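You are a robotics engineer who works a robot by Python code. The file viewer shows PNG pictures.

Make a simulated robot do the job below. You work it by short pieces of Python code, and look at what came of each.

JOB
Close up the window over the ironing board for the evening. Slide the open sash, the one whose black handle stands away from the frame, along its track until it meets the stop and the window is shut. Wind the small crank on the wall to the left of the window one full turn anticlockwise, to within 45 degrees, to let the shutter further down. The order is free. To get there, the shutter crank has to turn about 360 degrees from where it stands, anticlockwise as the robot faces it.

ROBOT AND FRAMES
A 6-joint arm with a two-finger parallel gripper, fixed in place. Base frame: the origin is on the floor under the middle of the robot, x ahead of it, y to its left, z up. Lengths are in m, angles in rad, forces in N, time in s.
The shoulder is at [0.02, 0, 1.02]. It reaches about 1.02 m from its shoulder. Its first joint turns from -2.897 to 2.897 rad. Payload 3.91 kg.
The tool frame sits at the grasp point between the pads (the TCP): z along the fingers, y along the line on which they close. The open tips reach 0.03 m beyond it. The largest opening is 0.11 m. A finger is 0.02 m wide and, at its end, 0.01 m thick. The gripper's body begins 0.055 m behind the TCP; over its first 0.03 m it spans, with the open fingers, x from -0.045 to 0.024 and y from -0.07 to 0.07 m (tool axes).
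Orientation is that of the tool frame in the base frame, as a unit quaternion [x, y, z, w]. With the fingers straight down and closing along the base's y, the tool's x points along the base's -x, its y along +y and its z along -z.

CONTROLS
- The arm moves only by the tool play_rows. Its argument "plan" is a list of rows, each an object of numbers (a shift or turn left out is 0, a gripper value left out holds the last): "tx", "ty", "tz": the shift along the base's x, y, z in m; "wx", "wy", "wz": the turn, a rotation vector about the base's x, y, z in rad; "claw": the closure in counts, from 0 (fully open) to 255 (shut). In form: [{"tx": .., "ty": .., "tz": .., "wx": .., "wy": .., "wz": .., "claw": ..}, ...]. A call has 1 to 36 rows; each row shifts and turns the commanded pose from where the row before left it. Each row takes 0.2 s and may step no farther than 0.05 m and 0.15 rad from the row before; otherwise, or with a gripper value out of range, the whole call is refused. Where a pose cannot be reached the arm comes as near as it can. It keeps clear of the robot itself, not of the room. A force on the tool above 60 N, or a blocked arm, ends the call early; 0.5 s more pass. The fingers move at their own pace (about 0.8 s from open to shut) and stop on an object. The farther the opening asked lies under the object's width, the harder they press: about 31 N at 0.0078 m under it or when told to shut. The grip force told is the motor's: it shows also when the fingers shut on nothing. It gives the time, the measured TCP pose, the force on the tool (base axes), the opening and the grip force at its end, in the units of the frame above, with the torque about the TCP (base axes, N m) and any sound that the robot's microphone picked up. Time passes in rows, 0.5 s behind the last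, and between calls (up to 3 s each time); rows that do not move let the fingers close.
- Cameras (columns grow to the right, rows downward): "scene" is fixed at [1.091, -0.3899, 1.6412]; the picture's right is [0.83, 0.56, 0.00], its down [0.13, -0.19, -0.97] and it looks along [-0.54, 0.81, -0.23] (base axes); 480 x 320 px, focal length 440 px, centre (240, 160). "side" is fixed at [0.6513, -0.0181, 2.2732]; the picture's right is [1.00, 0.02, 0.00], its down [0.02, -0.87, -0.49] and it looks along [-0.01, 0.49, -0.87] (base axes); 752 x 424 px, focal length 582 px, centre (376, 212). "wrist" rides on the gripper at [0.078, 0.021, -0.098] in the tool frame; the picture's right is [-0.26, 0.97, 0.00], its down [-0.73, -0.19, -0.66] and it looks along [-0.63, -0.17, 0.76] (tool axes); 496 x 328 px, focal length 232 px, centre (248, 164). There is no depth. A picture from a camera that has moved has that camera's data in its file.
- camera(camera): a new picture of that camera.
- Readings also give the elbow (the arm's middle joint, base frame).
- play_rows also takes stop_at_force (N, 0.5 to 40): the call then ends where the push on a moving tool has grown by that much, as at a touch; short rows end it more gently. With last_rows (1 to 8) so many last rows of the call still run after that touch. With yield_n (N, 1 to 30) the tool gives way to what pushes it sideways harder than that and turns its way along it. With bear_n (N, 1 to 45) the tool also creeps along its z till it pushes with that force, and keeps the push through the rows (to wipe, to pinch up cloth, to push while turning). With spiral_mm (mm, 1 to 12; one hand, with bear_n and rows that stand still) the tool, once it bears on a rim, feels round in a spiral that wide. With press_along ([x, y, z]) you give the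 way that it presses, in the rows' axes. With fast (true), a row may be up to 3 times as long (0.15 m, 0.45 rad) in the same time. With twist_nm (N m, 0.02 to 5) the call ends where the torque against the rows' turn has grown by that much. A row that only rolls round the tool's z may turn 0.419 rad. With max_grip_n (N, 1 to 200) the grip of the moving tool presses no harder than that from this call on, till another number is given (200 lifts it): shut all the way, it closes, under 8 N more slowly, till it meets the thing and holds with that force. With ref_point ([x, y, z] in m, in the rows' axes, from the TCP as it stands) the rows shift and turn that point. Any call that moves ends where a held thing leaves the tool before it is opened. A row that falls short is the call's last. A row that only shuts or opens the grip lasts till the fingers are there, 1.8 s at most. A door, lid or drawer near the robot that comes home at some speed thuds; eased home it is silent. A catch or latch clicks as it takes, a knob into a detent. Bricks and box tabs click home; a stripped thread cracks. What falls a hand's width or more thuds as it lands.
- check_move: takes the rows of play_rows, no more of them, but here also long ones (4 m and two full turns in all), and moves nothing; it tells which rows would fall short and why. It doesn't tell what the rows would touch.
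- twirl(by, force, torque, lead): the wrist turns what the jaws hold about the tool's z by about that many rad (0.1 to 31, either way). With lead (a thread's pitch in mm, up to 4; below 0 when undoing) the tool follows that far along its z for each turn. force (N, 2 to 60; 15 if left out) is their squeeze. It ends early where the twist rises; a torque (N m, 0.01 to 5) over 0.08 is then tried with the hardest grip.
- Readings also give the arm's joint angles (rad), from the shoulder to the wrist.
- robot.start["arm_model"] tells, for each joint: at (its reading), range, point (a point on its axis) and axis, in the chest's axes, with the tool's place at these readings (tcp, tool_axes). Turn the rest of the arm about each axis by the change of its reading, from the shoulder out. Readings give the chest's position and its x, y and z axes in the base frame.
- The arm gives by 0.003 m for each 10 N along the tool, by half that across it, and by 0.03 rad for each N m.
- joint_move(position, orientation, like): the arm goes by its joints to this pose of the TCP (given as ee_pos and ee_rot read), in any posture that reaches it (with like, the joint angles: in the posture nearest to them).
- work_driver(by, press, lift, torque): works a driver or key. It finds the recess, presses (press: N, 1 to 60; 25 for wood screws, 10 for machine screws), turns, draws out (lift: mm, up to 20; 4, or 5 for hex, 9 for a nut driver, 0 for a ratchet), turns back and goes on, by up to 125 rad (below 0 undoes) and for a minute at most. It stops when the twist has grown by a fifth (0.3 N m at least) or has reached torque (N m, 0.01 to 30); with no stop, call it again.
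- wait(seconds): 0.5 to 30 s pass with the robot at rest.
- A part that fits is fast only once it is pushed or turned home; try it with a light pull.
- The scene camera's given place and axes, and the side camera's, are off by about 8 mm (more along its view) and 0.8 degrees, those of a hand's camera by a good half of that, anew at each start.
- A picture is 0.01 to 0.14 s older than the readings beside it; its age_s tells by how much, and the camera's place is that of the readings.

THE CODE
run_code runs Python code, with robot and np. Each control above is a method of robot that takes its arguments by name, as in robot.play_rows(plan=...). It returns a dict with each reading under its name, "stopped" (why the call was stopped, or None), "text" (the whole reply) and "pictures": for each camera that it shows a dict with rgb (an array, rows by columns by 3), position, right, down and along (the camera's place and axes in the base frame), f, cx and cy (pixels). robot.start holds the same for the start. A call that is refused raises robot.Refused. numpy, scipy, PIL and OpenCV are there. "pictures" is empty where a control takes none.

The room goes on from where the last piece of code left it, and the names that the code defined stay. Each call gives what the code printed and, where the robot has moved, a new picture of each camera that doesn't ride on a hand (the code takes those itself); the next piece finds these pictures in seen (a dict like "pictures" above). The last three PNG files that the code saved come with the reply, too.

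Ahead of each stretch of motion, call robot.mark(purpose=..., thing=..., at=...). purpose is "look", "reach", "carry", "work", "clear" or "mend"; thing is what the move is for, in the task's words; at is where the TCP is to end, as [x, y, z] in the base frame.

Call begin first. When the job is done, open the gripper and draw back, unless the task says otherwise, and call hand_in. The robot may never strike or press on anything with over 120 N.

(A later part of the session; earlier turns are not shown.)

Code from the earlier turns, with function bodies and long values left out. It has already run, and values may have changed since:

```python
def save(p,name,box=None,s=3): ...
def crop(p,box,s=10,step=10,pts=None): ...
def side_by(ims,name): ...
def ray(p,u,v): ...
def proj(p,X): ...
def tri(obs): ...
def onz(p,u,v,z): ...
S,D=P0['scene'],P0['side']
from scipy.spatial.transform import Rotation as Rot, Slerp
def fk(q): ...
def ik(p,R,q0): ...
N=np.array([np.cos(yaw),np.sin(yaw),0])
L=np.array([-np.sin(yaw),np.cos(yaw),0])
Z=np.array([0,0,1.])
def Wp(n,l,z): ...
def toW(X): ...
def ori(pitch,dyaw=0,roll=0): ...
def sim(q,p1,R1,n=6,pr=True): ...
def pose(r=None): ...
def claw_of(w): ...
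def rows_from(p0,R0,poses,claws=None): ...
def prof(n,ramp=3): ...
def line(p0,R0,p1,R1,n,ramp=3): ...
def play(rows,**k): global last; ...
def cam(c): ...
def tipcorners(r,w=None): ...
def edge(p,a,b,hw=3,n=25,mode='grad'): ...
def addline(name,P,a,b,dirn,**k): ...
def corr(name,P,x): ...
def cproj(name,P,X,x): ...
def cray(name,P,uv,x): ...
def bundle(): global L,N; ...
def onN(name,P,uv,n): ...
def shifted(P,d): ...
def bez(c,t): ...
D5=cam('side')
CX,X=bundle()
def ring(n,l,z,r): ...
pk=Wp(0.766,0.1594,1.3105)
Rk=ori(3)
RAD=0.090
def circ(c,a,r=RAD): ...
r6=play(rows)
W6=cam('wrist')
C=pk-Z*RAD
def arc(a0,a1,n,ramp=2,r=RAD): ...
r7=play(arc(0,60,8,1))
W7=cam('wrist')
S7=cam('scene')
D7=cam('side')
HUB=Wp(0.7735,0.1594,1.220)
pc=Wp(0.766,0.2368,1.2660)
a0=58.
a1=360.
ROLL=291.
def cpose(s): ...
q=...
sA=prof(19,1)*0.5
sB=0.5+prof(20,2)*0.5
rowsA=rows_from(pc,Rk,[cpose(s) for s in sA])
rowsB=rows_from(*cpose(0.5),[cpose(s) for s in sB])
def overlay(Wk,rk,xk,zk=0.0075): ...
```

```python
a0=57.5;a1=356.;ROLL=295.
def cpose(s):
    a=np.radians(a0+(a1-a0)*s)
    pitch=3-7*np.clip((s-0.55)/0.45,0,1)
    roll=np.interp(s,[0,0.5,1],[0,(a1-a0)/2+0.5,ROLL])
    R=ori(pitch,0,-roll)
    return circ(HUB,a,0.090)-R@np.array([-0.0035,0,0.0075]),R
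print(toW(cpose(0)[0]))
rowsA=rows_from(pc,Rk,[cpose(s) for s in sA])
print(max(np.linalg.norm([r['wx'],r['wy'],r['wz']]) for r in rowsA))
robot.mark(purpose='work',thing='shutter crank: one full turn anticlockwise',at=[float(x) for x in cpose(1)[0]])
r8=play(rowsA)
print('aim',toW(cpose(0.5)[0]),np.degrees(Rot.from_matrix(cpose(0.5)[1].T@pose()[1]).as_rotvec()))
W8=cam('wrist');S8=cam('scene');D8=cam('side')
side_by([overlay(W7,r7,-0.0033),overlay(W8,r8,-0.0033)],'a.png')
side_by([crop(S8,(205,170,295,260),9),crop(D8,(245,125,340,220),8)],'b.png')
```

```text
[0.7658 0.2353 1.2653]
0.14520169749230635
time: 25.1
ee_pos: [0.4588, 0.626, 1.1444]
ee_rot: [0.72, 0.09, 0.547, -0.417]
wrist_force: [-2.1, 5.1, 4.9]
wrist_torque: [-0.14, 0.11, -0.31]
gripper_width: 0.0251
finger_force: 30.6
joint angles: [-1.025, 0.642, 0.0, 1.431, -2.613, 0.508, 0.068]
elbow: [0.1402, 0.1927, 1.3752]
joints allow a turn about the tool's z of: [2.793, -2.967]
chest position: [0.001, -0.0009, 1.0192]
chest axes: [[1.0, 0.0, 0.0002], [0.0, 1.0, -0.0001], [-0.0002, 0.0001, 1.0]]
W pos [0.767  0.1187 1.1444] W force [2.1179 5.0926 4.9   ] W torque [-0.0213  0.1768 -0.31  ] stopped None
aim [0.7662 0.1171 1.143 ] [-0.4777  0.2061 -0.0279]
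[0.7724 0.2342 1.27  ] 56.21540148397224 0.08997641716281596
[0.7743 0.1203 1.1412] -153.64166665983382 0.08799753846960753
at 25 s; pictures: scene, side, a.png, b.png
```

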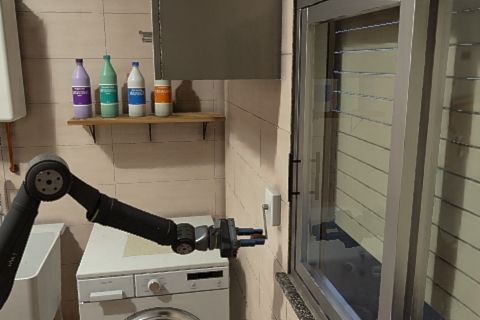

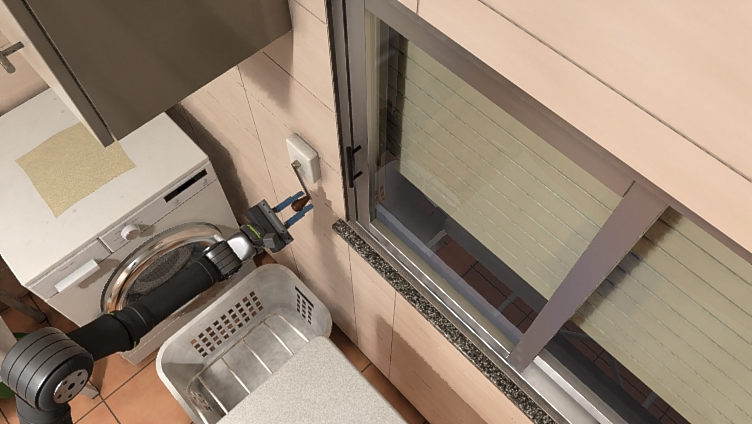

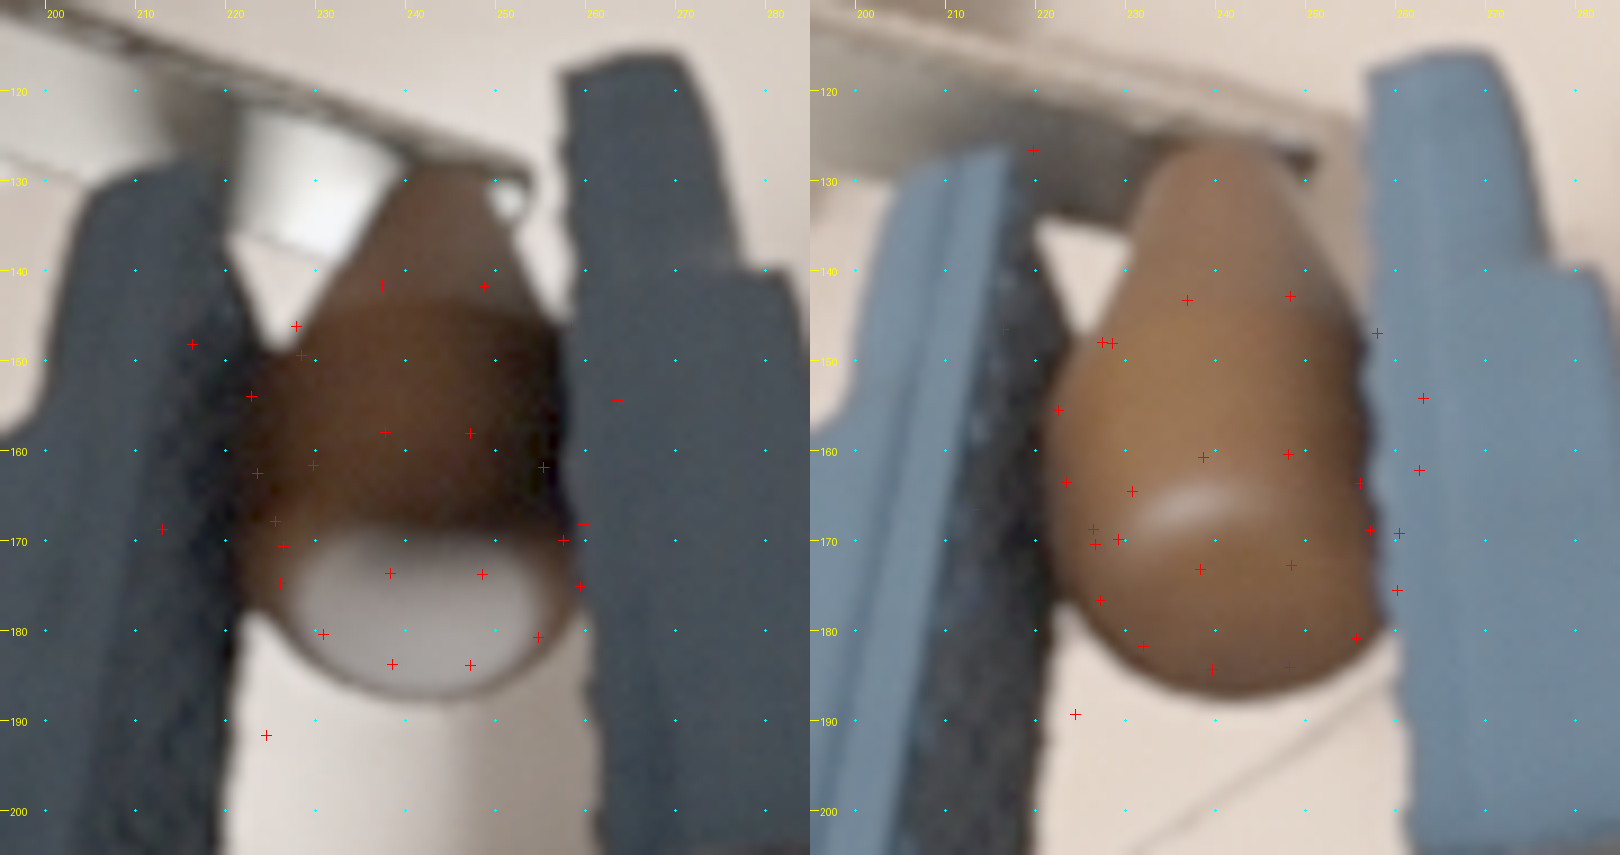

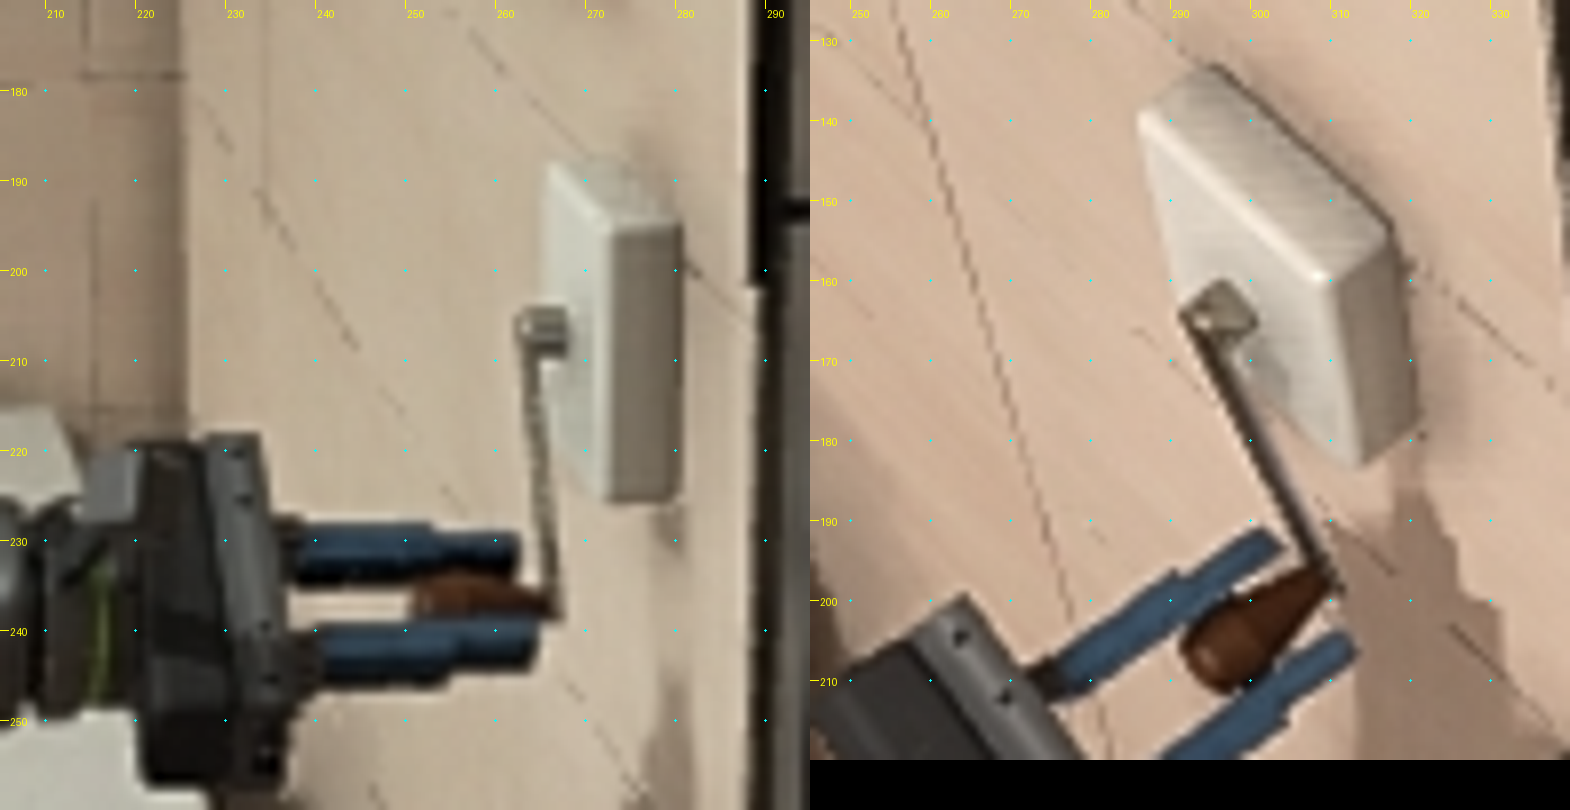

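```python
def cpose2(s):
    p,R=cpose(s);a=np.radians(a0+(a1-a0)*s);k=min(1,(s-0.5)/0.06)
    return p+k*(Z*0.001-0.001*(L*np.sin(a)+Z*np.cos(a))),R
rowsB=rows_from(*cpose(0.5),[cpose2(s) for s in sB])
q=np.array(r8['joint angles'])
for s in sB:q,e=ik(*cpose2(s),q)
print(q)
ck=robot.check_move(plan=rowsB)['text'];print(ck)
if 'every row is in reach' in ck:
    robot.mark(purpose='work',thing='shutter crank: one full turn anticlockwise',at=[float(x) for x in cpose2(1)[0]])
    r9=play(rowsB)
    print('aim',toW(cpose2(1)[0]),np.degrees(Rot.from_matrix(cpose(1)[1].T@pose()[1]).as_rotvec()))
    W9=cam('wrist');S9=cam('scene');D9=cam('side')
    side_by([overlay(W8,r8,-0.0033),overlay(W9,r9,-0.0033)],'a.png')
    side_by([crop(S9,(205,150,295,240),9),crop(D9,(245,110,340,205),8)],'b.png')
```

```text
[-1.0866  0.529   0.      1.2299 -2.2643  0.3961 -2.8663]
every row is in reach
time: 29.6
ee_pos: [0.4329, 0.6506, 1.308]
ee_rot: [0.116, 0.672, 0.599, 0.42]
wrist_force: [0.9, -2.5, 0.1]
wrist_torque: [0.03, -0.22, 0.13]
gripper_width: 0.025
finger_force: 30.7
joint angles: [-1.084, 0.527, 0.0, 1.234, -2.276, 0.393, -2.861]
elbow: [0.1082, 0.164, 1.3983]
joints allow a turn about the tool's z of: [5.76, -0.175]
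chest position: [0.0012, -0.001, 1.0192]
chest axes: [[1.0, 0.0, -0.0001], [0.0, 1.0, 0.0], [0.0001, 0.0, 1.0]]
W pos [0.766  0.1544 1.308 ] W force [-1.1298 -2.4049  0.1   ] W torque [-0.1342 -0.1769  0.13  ] stopped None
aim [0.7661 0.1564 1.3078] [-0.1079  0.1777 -0.2286]
[0.7743 0.1203 1.1412] -153.64166665983382 0.08799753846960753
[0.7734 0.1515 1.3099] -5.0283840892699985 0.09027737355287883
at 30 s; pictures: scene, side, a.png, b.png
```

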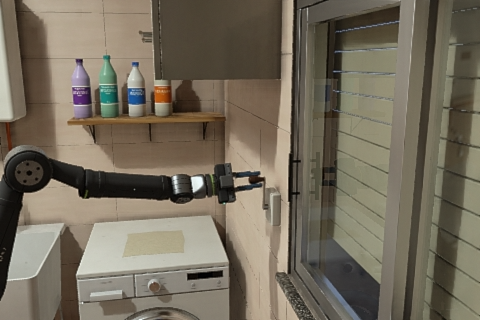

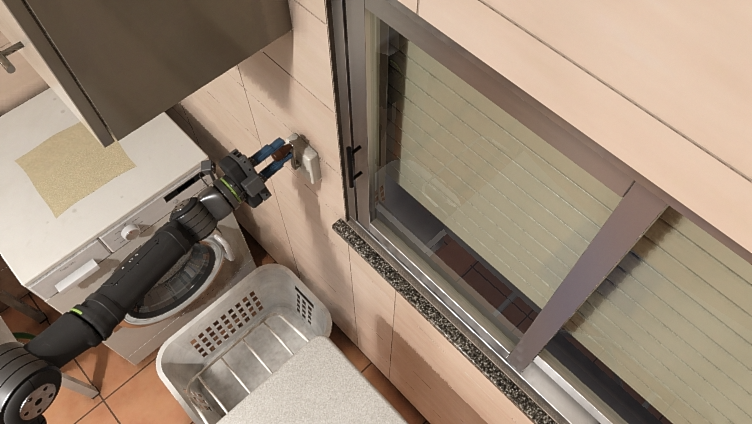

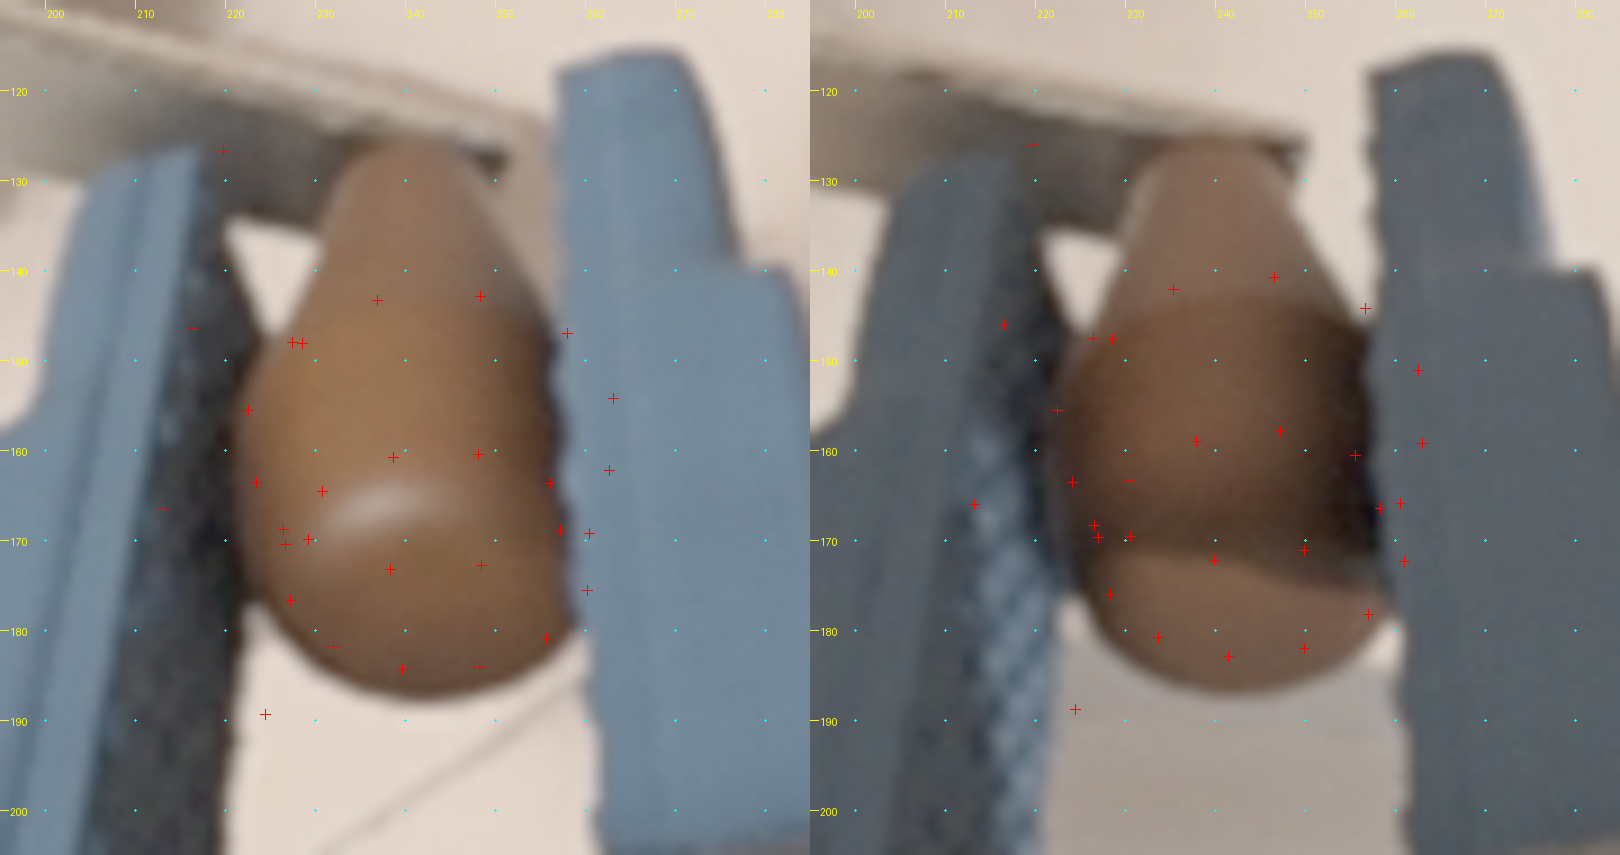

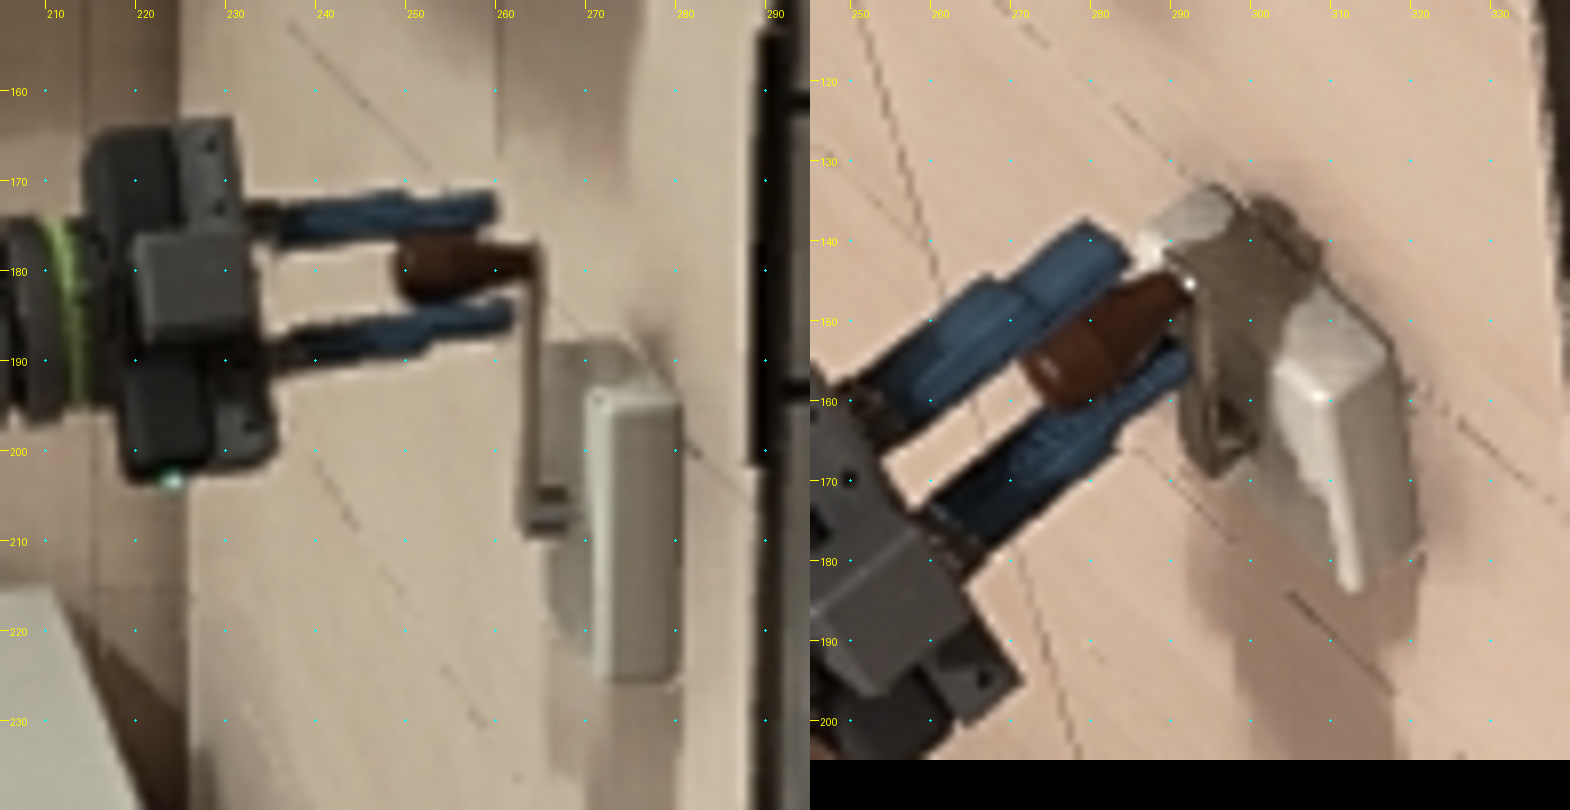

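```python
p0,R0=pose();pe=p0-N*0.15
rows=[{'claw':claw_of(0.048)}]+rows_from(p0,R0,line(p0,R0,pe,R0,8,2),[None,None,0]+[None]*5)
ck=robot.check_move(plan=rows)['text'];print(ck)
if 'every row is in reach' in ck:
    robot.mark(purpose='clear',thing='knob of the shutter crank',at=[float(x) for x in pe])
    r10=play(rows)
    W10=cam('wrist');S10=cam('scene');D10=cam('side')
    save(W10,'a.png',s=3)
    side_by([crop(D5,(255,120,385,230),6),crop(D10,(255,120,385,230),6)],'b.png')
    side_by([crop(S,(0,0,480,320),2,step=1000),crop(S10,(0,0,480,320),2,step=1000)],'c.png')
```

```text
every row is in reach
time: 32.6
ee_pos: [0.3257, 0.5446, 1.3089]
ee_rot: [0.116, 0.67, 0.602, 0.419]
wrist_force: [0.4, -0.3, 0.5]
wrist_torque: [-0.02, 0.02, 0.08]
gripper_width: 0.1102
finger_force: 0.0
joint angles: [-1.189, 0.208, 0.0, 1.658, -2.285, 0.541, -2.817]
elbow: [0.0398, 0.0534, 1.4363]
joints allow a turn about the tool's z of: [5.76, -0.175]
chest position: [0.0011, -0.001, 1.0192]
chest axes: [[1.0, 0.0, 0.0], [0.0, 1.0, 0.0], [0.0, 0.0, 1.0]]
W pos [0.6153 0.1552 1.3089] W force [ 0.071  -0.4949  0.5   ] W torque [-0.      0.0283  0.08  ] stopped None
at 33 s; pictures: scene, side, a.png, b.png, c.png
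```

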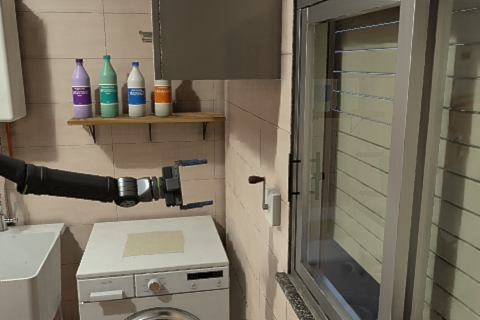

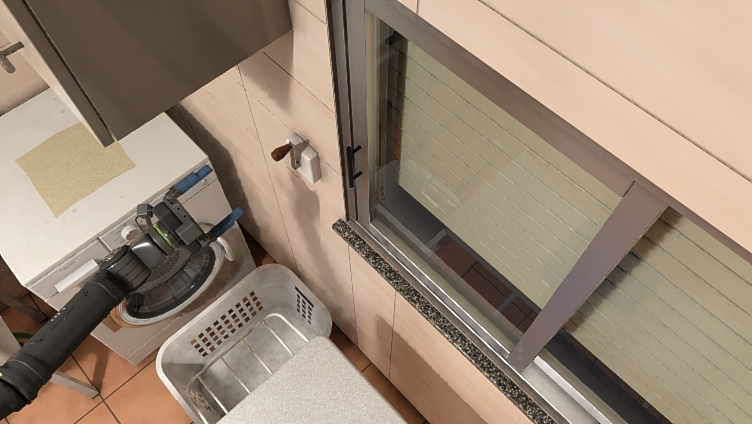

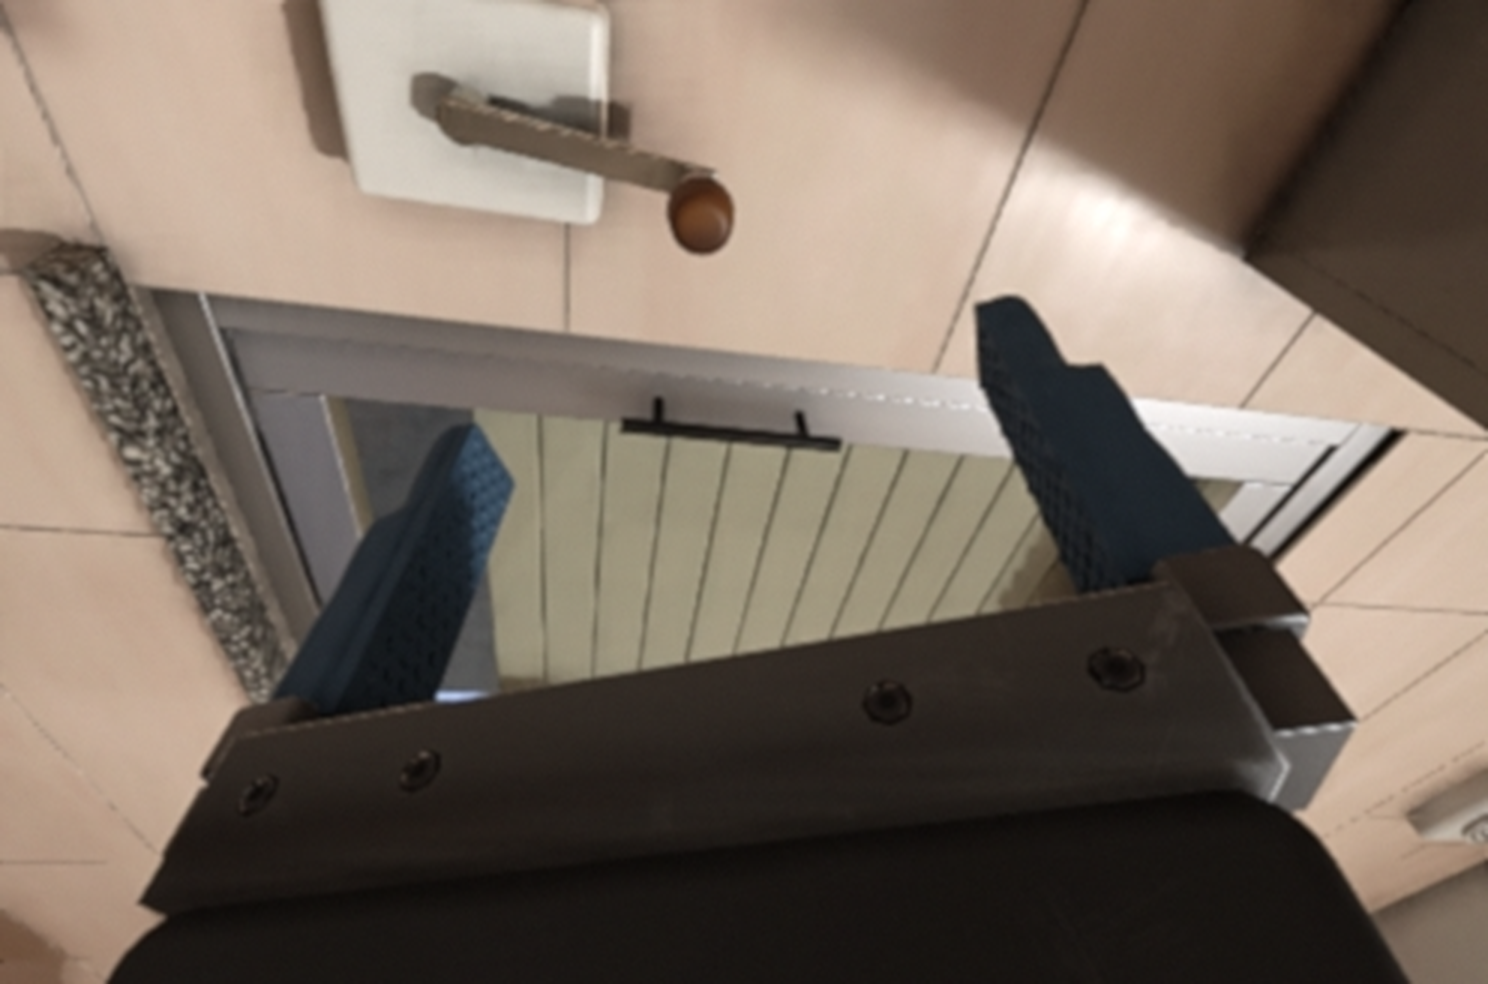

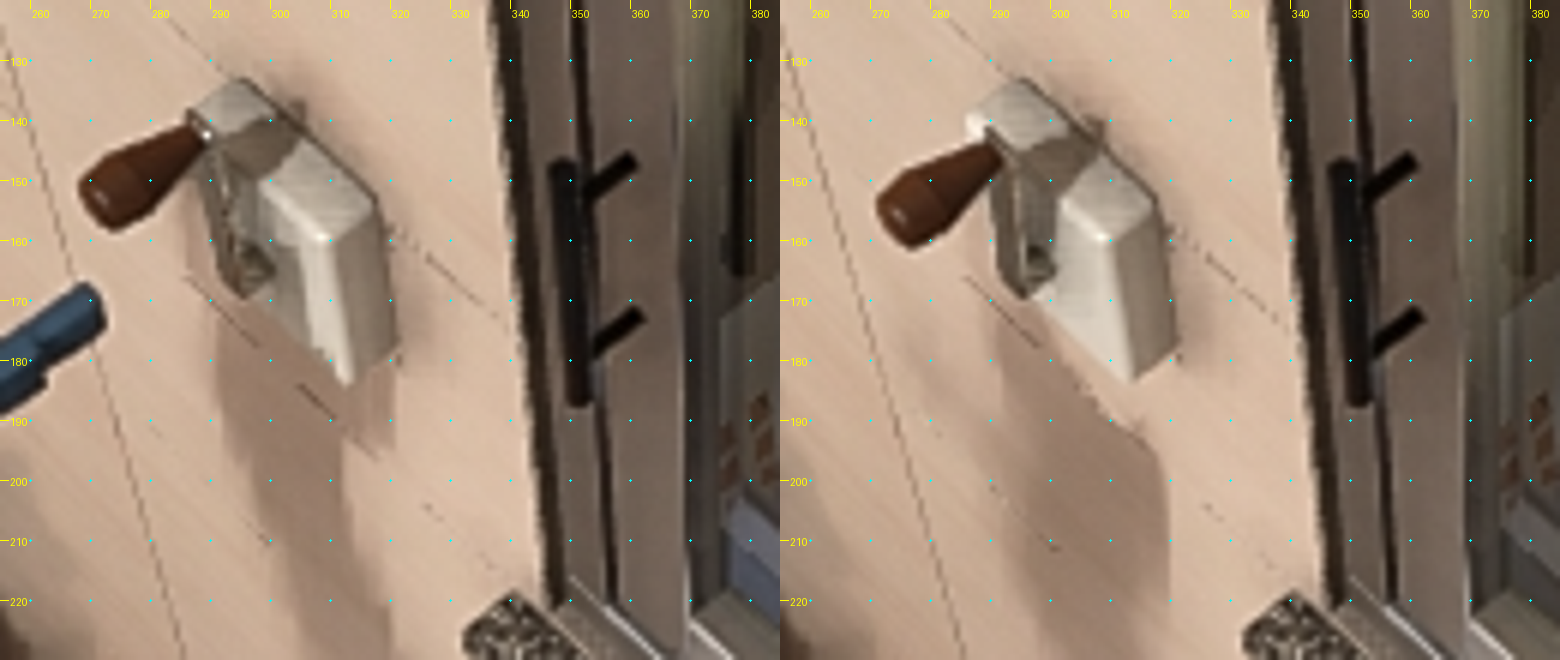

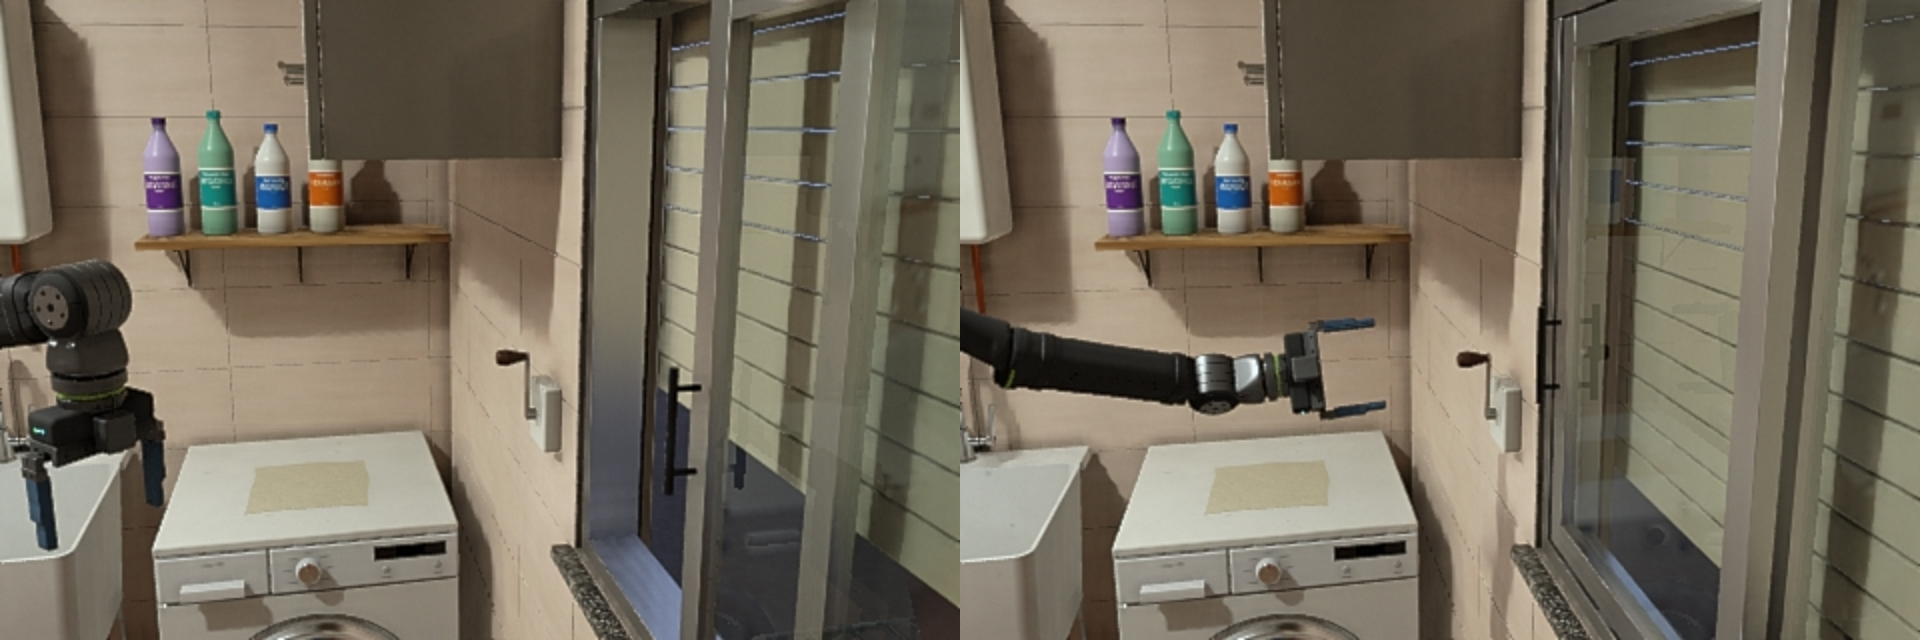

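```python
for nme,P,uv in [('wrist',W10,(234,73.5)),('side',D10,(274.5,156.3))]:
    k=onN(nme,P,uv,0.761);print(nme,k,360+np.degrees(np.arctan2(k[1]-0.1594,k[2]-1.22)))
print('shutter edge',onN('wrist',W10,(165,215),0.96),'was 1.289')
print('handle',onN('wrist',W10,(208,142),0.837),onN('side',D10,(349,148.5),0.837))
```

```text
wrist [0.761  0.152  1.3089] 355.2709738963236
side [0.761  0.1491 1.3126] 353.67991804234674
shutter edge [ 0.96   -0.3794  1.1725] was 1.289
handle [0.837  0.0038 1.2868] [0.837  0.0035 1.4133]
at 33 s; pictures: none, as the robot has not moved
```

Request:
hand_in()

```text
Handed in.
```

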